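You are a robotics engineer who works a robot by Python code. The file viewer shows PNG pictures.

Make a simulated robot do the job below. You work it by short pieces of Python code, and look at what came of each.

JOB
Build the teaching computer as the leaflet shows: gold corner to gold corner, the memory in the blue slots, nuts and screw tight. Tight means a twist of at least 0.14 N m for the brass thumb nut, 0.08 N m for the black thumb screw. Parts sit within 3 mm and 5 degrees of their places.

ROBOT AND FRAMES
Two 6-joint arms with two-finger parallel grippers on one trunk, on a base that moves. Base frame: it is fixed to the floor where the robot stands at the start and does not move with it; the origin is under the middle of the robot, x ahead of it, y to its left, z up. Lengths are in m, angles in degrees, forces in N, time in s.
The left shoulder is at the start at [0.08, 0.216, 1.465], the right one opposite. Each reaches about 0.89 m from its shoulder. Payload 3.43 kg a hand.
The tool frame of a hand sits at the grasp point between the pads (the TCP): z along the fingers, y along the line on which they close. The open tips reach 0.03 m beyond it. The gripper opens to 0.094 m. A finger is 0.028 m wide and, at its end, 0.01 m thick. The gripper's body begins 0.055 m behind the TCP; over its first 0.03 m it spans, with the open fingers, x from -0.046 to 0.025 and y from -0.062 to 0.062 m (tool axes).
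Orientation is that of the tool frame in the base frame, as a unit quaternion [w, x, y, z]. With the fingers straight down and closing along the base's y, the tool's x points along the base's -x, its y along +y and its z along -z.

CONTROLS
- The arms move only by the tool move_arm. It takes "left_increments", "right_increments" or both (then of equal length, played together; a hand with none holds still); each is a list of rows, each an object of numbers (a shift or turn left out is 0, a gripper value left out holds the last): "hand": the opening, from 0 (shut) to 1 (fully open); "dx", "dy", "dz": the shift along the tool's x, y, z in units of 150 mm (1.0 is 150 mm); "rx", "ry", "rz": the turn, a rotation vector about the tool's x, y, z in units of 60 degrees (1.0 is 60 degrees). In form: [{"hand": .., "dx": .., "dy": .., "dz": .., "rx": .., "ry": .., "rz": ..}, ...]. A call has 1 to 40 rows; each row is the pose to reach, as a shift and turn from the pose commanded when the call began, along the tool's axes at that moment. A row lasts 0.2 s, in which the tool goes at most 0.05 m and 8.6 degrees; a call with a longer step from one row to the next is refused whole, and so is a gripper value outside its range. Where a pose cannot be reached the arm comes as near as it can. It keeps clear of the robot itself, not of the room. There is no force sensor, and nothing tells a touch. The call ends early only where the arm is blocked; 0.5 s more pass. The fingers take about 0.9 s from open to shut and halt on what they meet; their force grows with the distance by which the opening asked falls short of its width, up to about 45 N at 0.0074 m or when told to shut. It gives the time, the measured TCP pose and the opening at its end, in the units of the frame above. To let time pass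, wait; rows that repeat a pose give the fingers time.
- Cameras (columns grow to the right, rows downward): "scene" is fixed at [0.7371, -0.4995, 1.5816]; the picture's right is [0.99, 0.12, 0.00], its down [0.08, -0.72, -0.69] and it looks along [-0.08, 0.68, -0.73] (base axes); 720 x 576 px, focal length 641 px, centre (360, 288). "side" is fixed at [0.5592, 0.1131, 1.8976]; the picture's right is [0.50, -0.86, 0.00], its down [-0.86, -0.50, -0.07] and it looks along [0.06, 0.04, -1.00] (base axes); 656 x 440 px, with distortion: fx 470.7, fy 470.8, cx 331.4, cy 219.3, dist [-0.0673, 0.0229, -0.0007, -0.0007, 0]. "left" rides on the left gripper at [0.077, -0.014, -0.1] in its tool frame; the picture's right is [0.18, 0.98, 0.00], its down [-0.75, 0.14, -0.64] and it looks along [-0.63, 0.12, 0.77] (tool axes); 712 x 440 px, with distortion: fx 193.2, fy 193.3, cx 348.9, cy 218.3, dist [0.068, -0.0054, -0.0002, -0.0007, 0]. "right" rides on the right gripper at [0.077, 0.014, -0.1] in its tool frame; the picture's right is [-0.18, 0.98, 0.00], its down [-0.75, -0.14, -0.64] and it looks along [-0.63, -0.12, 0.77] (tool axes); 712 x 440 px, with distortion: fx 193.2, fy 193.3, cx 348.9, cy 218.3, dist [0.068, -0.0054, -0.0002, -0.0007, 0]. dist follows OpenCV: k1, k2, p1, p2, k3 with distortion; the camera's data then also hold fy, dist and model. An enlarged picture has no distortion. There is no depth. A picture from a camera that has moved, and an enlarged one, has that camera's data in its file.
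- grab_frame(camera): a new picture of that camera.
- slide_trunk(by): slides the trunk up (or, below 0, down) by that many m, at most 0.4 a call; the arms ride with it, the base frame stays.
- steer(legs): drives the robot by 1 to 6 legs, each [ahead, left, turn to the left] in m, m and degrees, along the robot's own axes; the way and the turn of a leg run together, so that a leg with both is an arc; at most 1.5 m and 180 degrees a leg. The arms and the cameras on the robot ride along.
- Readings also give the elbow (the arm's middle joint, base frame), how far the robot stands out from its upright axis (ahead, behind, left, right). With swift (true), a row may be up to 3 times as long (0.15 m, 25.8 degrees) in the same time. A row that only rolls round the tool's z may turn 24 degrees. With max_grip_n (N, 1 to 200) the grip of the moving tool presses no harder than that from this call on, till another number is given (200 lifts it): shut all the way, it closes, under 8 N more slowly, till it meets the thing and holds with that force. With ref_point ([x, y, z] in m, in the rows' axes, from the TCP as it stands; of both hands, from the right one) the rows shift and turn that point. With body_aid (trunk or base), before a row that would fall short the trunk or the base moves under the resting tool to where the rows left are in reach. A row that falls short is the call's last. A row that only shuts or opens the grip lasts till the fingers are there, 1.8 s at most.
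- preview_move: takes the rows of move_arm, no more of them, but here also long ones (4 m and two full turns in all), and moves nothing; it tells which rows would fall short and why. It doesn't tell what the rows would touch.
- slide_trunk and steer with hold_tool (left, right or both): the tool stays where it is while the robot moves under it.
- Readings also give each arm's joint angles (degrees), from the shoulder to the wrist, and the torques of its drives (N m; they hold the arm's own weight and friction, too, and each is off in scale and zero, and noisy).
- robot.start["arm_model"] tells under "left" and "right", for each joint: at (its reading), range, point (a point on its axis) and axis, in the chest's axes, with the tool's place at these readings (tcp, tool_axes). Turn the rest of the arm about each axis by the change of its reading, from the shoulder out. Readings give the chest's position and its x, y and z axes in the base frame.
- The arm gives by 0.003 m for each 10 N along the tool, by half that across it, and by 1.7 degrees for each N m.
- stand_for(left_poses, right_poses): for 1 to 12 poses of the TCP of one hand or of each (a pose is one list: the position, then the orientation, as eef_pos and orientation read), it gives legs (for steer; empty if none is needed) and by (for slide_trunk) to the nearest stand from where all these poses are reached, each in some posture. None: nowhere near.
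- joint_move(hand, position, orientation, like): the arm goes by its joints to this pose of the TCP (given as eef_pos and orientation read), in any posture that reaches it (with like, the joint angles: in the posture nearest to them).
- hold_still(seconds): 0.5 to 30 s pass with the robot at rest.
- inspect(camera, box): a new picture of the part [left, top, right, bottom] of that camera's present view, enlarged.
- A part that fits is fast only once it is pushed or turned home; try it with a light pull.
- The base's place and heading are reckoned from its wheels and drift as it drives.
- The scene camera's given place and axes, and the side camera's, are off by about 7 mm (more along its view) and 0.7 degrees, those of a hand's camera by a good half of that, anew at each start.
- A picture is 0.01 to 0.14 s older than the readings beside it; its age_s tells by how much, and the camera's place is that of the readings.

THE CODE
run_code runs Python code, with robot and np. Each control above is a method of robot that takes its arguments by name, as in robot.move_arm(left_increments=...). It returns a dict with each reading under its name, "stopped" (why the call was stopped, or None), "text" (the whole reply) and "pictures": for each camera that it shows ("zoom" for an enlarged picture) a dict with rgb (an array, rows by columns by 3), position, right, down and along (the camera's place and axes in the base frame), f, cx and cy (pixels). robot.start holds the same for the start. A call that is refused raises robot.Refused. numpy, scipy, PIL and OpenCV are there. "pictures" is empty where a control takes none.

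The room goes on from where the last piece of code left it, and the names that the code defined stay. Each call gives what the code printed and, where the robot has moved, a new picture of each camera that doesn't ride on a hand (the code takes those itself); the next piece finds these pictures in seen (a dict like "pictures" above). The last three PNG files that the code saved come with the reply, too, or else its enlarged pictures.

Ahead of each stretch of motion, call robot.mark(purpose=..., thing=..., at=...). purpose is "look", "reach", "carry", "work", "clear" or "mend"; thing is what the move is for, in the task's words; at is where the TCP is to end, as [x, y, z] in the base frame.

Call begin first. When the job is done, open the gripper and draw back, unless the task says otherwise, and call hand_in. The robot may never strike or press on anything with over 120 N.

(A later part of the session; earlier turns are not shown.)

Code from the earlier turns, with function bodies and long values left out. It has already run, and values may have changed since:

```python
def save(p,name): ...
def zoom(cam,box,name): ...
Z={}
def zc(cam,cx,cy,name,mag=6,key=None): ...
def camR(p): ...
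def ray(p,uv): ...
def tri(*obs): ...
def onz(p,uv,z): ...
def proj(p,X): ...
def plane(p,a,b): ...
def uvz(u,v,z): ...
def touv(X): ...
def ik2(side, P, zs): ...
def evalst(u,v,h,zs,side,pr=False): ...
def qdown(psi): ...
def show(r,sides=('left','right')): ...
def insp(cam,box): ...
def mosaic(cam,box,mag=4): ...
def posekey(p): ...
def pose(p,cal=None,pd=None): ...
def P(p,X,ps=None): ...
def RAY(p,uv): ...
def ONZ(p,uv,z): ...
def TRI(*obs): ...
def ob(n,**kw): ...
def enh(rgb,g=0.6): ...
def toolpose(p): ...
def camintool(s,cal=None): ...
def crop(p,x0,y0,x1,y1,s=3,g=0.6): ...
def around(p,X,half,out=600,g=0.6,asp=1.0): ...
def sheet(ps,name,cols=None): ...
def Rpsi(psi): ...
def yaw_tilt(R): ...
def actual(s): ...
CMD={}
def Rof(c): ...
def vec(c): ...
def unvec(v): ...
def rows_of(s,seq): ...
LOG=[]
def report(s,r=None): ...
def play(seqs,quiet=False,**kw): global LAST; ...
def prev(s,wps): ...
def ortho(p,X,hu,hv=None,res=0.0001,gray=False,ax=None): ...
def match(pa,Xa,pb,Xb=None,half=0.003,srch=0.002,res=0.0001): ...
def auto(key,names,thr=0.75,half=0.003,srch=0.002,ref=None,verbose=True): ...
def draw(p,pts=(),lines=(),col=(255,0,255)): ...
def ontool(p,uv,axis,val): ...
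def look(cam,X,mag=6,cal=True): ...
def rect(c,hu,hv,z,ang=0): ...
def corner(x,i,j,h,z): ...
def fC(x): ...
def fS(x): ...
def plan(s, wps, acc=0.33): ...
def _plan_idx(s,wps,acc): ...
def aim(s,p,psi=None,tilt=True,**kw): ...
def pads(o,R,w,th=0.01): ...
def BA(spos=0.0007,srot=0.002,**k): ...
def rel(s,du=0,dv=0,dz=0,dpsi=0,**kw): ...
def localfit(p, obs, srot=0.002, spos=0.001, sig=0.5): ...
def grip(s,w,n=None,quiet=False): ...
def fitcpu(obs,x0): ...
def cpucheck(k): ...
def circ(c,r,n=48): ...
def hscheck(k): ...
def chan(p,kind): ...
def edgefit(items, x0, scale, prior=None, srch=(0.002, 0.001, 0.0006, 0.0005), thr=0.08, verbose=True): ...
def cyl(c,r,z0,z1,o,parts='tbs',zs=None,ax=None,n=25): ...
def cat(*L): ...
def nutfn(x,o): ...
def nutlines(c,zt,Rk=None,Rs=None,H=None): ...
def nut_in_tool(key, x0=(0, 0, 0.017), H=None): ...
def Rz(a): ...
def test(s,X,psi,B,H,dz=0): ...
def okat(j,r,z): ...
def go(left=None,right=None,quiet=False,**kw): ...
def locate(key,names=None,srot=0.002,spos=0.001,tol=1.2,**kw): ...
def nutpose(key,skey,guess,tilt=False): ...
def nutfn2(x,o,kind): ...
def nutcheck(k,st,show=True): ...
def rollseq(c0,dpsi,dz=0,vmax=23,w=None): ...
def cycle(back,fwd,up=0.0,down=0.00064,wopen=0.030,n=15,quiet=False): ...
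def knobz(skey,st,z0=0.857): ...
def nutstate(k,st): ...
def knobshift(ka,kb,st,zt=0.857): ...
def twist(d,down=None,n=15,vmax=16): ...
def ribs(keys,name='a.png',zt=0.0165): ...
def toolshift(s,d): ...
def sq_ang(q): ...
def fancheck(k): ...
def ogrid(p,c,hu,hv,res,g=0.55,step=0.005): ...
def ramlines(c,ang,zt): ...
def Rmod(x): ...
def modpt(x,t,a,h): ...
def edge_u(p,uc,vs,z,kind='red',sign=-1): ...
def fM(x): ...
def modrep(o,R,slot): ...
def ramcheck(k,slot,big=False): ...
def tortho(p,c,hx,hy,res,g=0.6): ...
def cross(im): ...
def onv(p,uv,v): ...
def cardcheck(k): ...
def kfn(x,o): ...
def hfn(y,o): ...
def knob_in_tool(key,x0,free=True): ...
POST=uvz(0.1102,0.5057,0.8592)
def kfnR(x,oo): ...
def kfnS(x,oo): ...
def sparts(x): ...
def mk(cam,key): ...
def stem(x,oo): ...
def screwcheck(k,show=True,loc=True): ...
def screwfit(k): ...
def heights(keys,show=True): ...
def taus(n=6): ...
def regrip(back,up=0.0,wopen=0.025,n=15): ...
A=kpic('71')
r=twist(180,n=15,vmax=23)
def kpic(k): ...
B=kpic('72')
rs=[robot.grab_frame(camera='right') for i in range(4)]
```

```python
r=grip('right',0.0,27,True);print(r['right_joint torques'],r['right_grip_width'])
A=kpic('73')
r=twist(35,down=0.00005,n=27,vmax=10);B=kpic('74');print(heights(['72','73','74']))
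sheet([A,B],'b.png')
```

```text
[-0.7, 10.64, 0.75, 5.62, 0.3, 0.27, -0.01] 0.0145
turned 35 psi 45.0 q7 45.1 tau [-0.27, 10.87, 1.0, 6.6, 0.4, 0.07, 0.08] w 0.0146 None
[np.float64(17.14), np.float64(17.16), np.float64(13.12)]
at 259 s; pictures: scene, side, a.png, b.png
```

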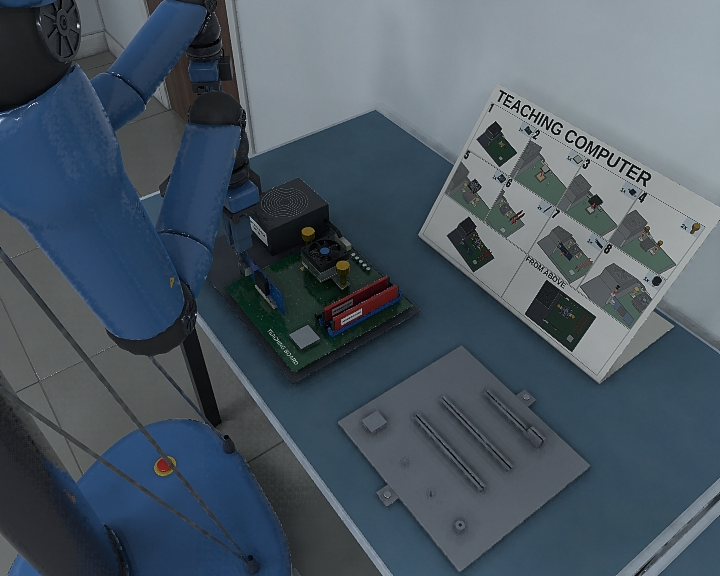

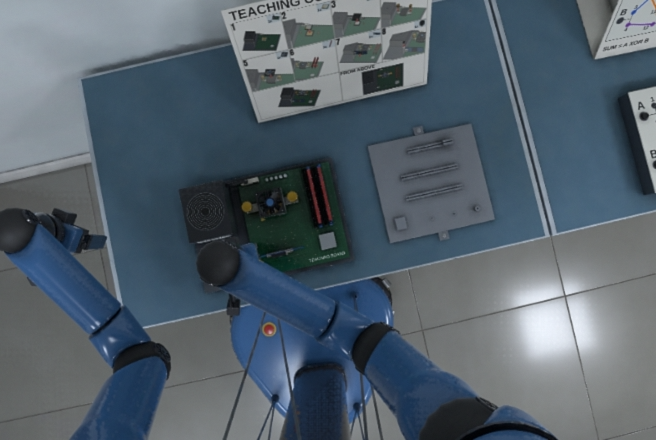

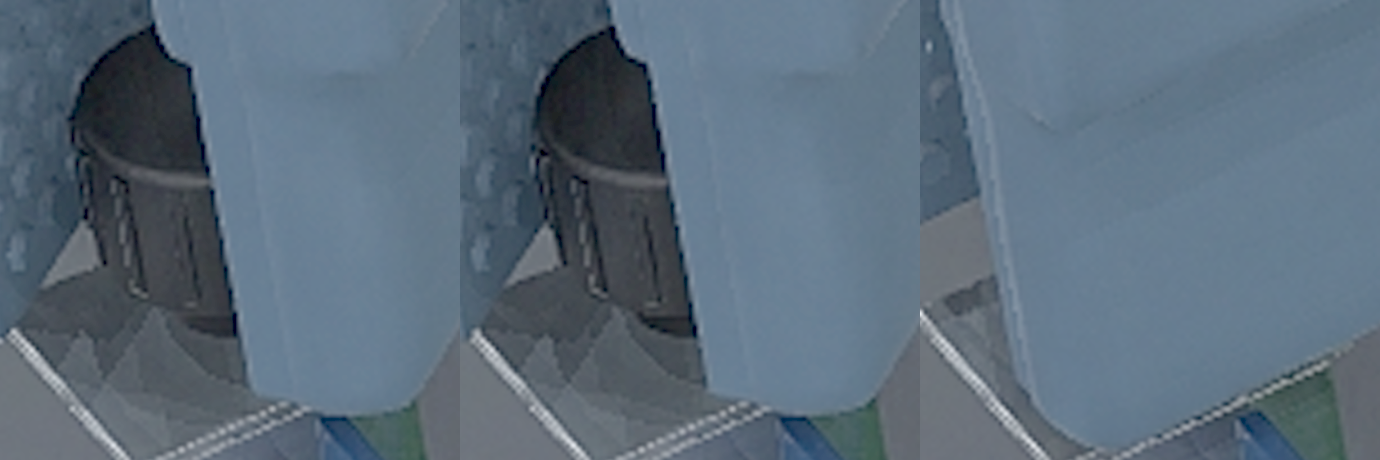

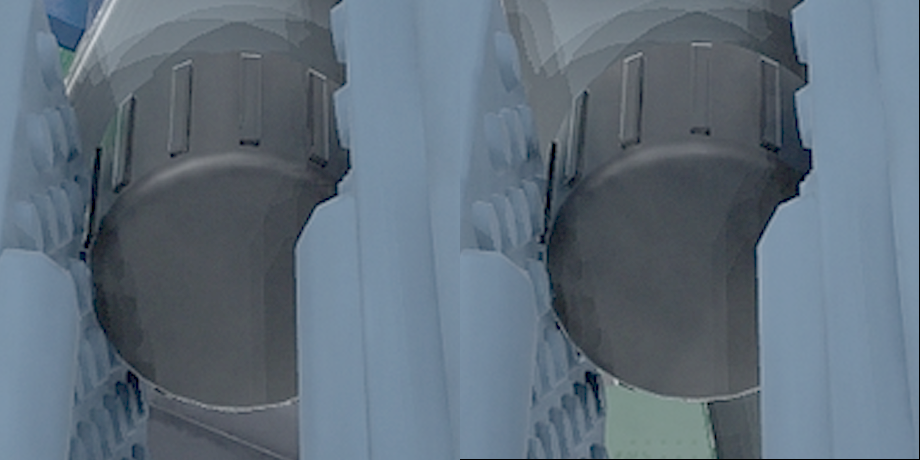

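```python
r=twist(14,down=0.0,n=30,vmax=8);C=kpic('75')
tq=[r['right_joint torques'][6]]
sheet([A,B,C],'b.png')
```

```text
turned 14 psi 31.0 q7 59.2 tau [-0.02, 11.57, 0.61, 6.51, 0.29, 0.08, 0.04] w 0.0146 None
at 260 s; pictures: scene, side, b.png
```

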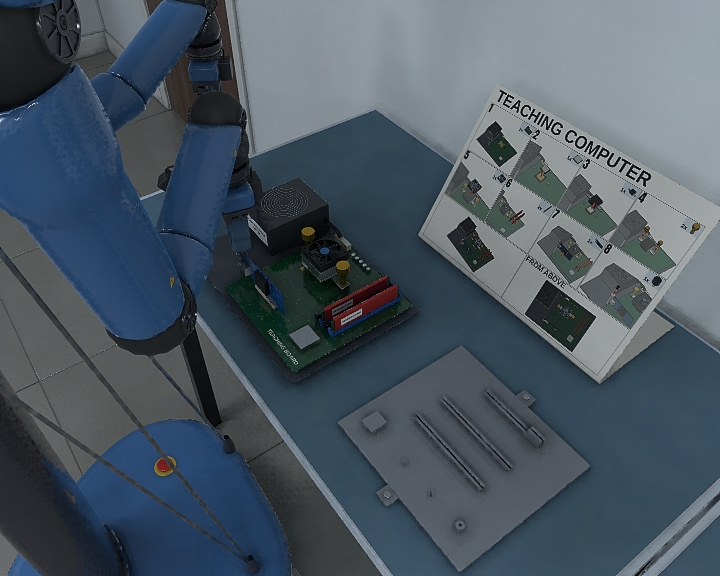

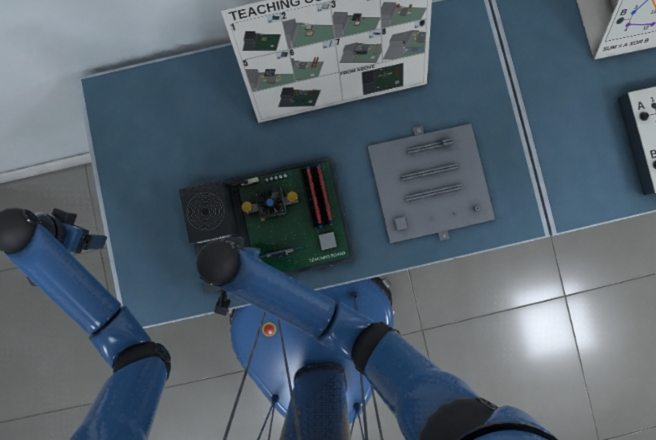

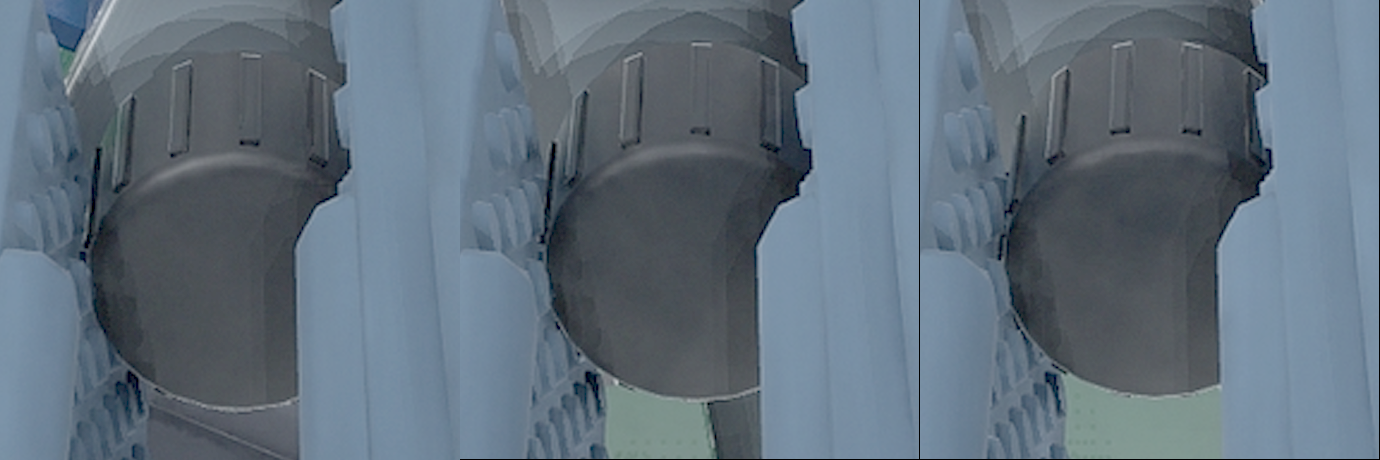

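```python
pv=robot.preview_move(right_increments=[{'dz':0.0}]);print([k for k in pv])
if 'right_joint torques' in pv:
    tq=[robot.preview_move(right_increments=[{'dz':0.0}])['right_joint torques'][6] for i in range(12)]
else:
    tq+=[robot.hold_still(seconds=0.5)['right_joint torques'][6] for i in range(5)]
print(tq,np.mean(tq))
idle=[l[6][6] for l in LOG if l[0]=='right' and l[8]>0.02];print(len(idle),np.mean(idle),np.std(idle),np.mean(idle[-12:]))
```

```text
['stopped', 'text', 'every row is in reach', 'pictures']
[0.04, 0.03, -0.02, -0.04, -0.05, -0.04] -0.013333333333333334
34 -0.05323529411764707 0.040996455243844605 -0.045000000000000005
at 262 s; pictures: scene, side
```

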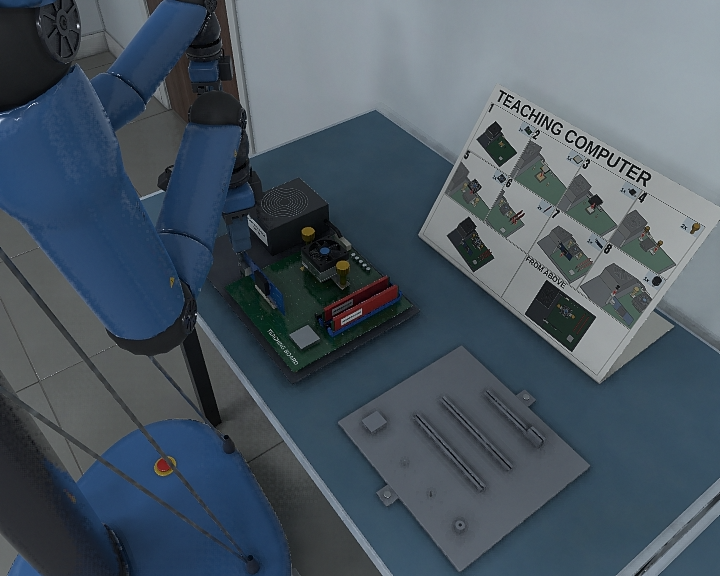

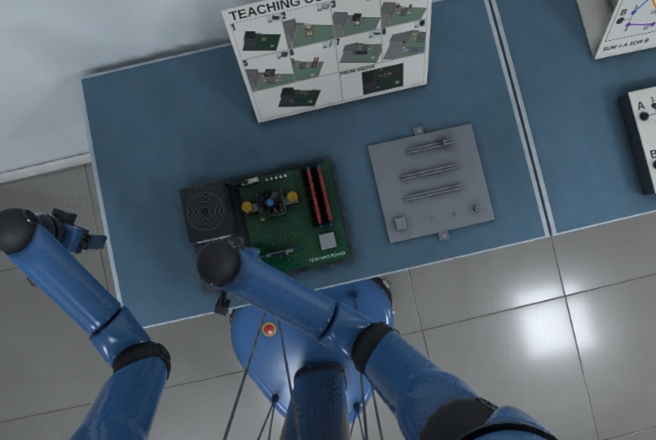

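```python
end=np.array([0.80,-0.10,0.925])
robot.mark(purpose='clear',thing='black thumb screw',at=list(map(float,end)))
grip('right',0.04,200,True)
c=CMD['right']
r=go(right=[dict(p=np.r_[c['p'][:2],0.926],psi=c['psi'],v=0.1),dict(p=np.r_[0.5*(c['p'][:2]+end[:2])+0.03,0.928],psi=c['psi']-15,w=0.074),dict(p=end,psi=c['psi']-30)])
Z['scF']=mosaic('scene',[185,170,425,390],4);Z['siF']=mosaic('side',[170,150,365,300],4)
sheet([enh(Z['scF']['rgb'],0.6)],'a.png');sheet([enh(Z['siF']['rgb'],0.6)],'b.png')
Z['scF2']=look('scene',POST+[0,0,0.005])
sheet([around(Z['scF2'],POST+[0,0,0.005],0.025,600,0.5)],'c.png')
```

```text
t 266.5 rows 15
right at [ 0.8016 -0.1016  0.9256] uv [0.6192 0.5191] psi 1.05 tilt [0.2  0.09] | err mm [ 1.6  -1.64  0.64] dpsi 0.05 | read-pic [ 0.4 -0.9 -0.4] w 0.0736 
   q [36.0, 1.5, 0.0, 110.6, 0.3, -112.2, 2.6] tau [-1.03, 9.38, 0.37, 6.91, 0.19, 0.08, -0.02] chestz 1.4062
at 267 s; pictures: scene, side, a.png, b.png, c.png
```

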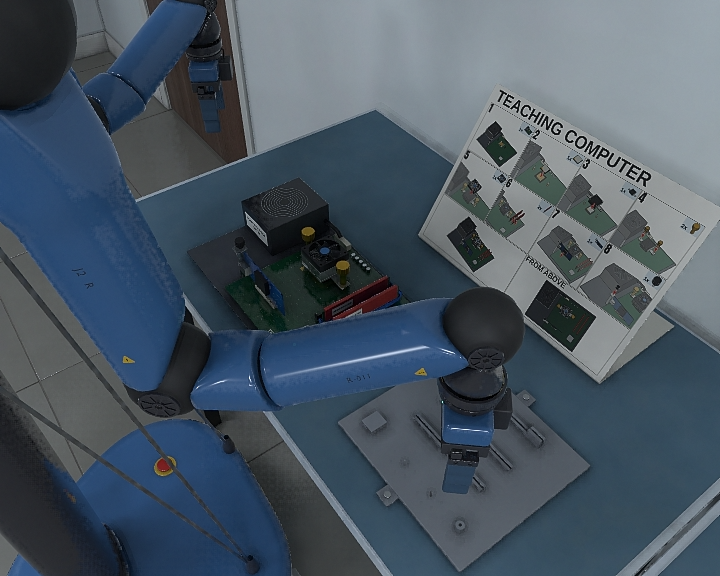

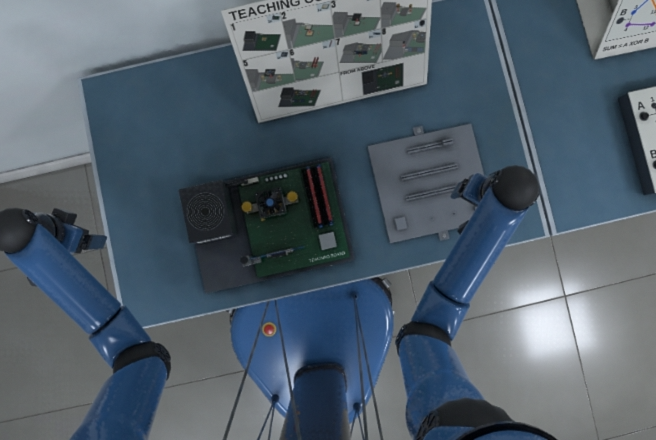

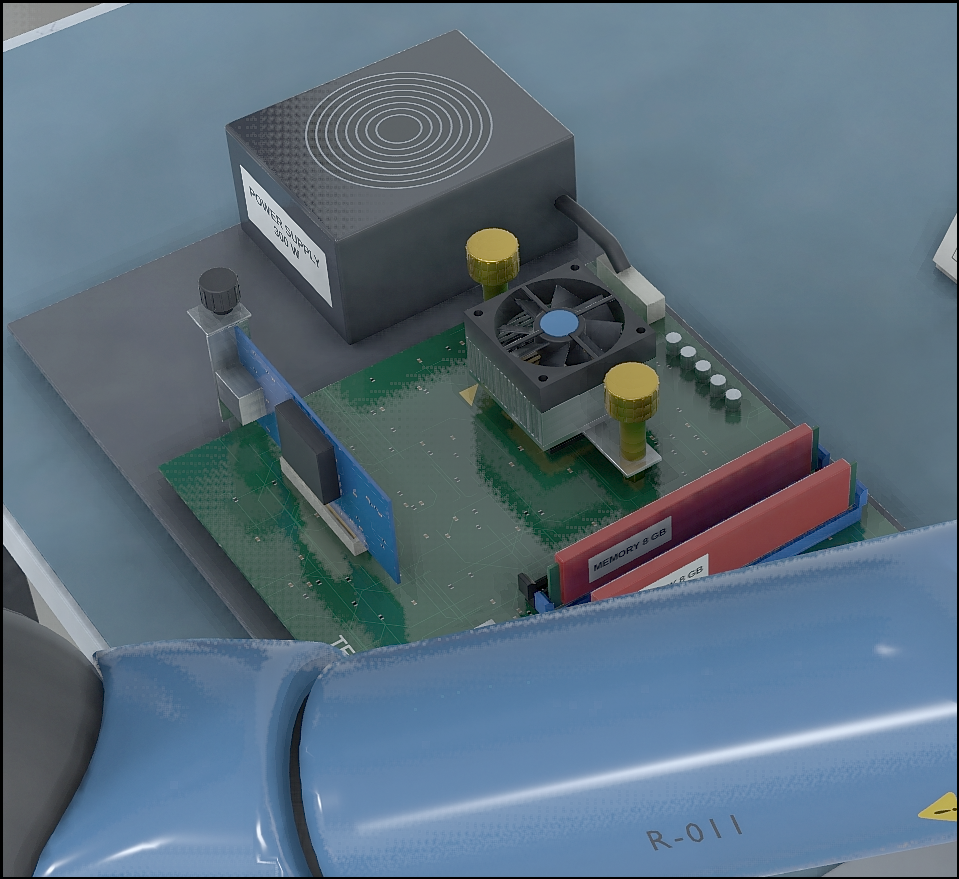

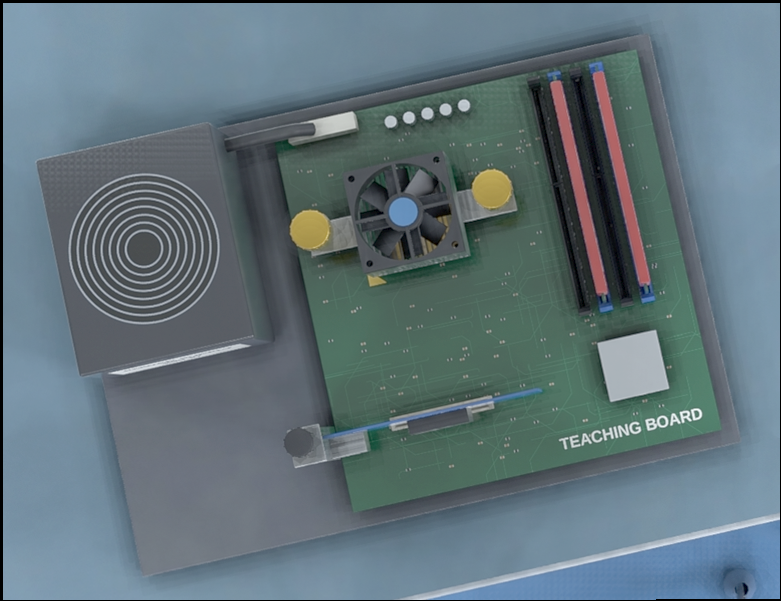

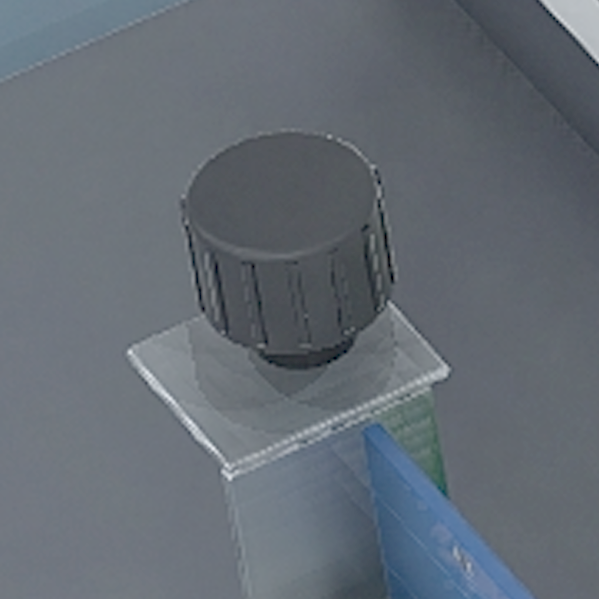

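```python
p=Z['scF2'];print('knob top',heights(['F2'],False))
def col(x,oo):
    A,I,T=cyl(POST[:2]+x[2:4],x[0],POST[2]+x[1],0,oo,'b',n=41);return A[9:-9],I[9:-9],T[9:-9]
def kb(x,oo): return cyl(POST[:2]+x[2:4],0.008,POST[2]+0.0071,POST[2]+0.0169,oo,'t')
x=edgefit([(p,'dark',col)],[0.005,0.0012,0,0],[1]*4,prior=[0.001,0.002,0.0001,0.0001],srch=(0.0008,0.0005,0.0005))
ims=[draw(around(p,POST+[0,0,0.005],0.016,500,0.5),lines=[circ(POST+[0,0,x[1]],x[0])])]
try:
    Z['LF']=look('left',POST);ims.append(around(Z['LF'],POST+[0,0,0.005],0.03,500,0.5))
except Exception as e: print(e)
sheet(ims,'a.png')
Z['lfF']=insp('side',[225,0,435,130]);Z['lfA']=insp('scene',[505,255,615,360])
sheet([enh(Z['lfF']['rgb'],0.7),enh(Z['lfA']['rgb'],0.6)],'b.png')
```

```text
knob top [np.float64(17.14)]
edgefit [ 0.0043  0.0011 -0.0001 -0.    ] n [(23, 23)] mad mm 0.005
at 267 s; pictures: a.png, b.png
```

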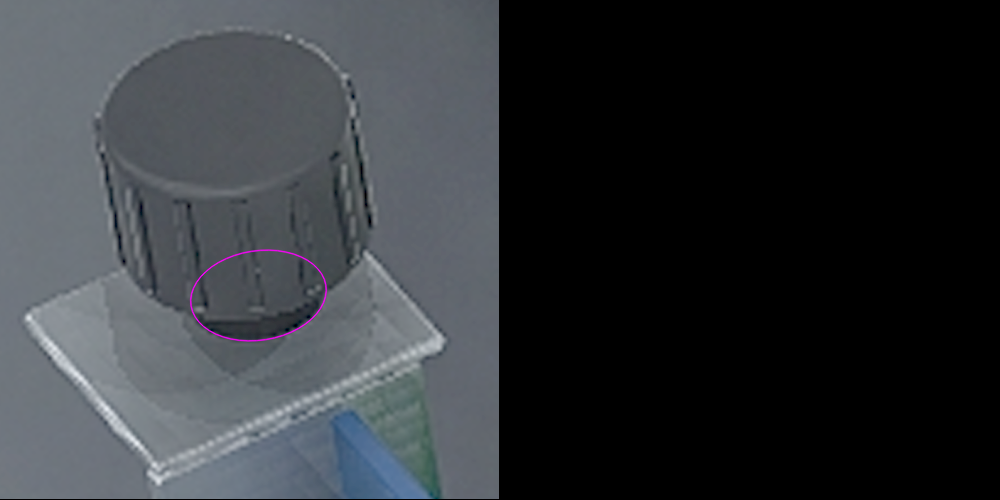

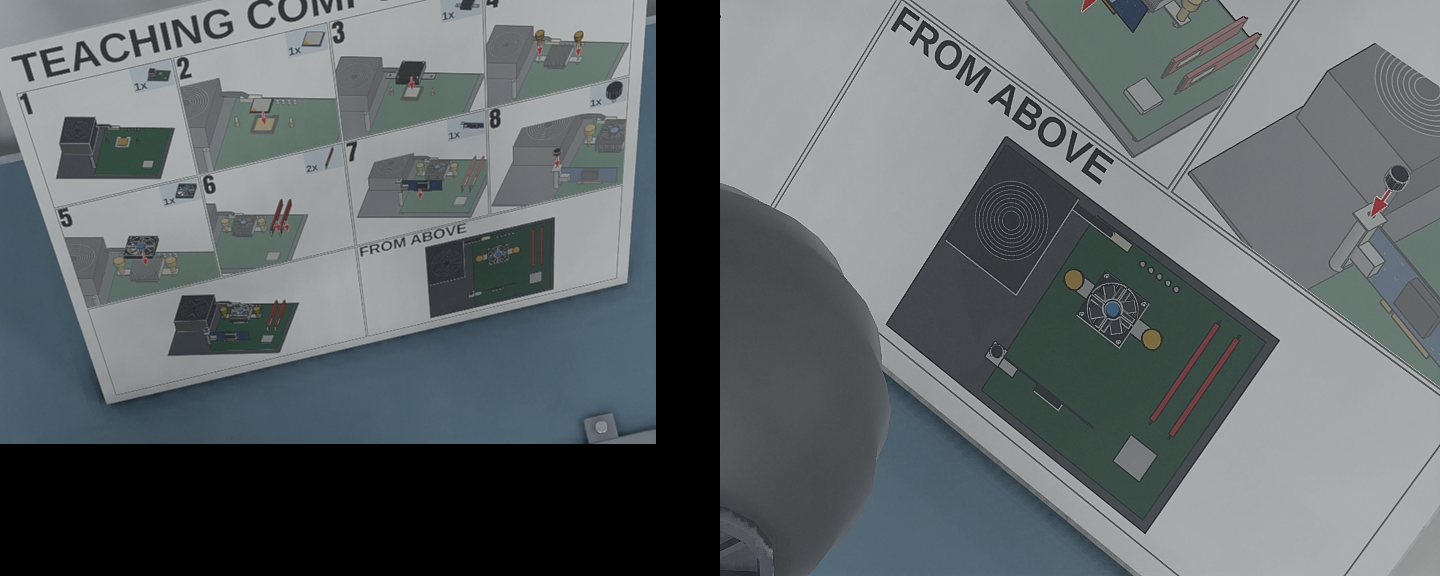

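Request:
hand_in()

```text
Handed in.
```

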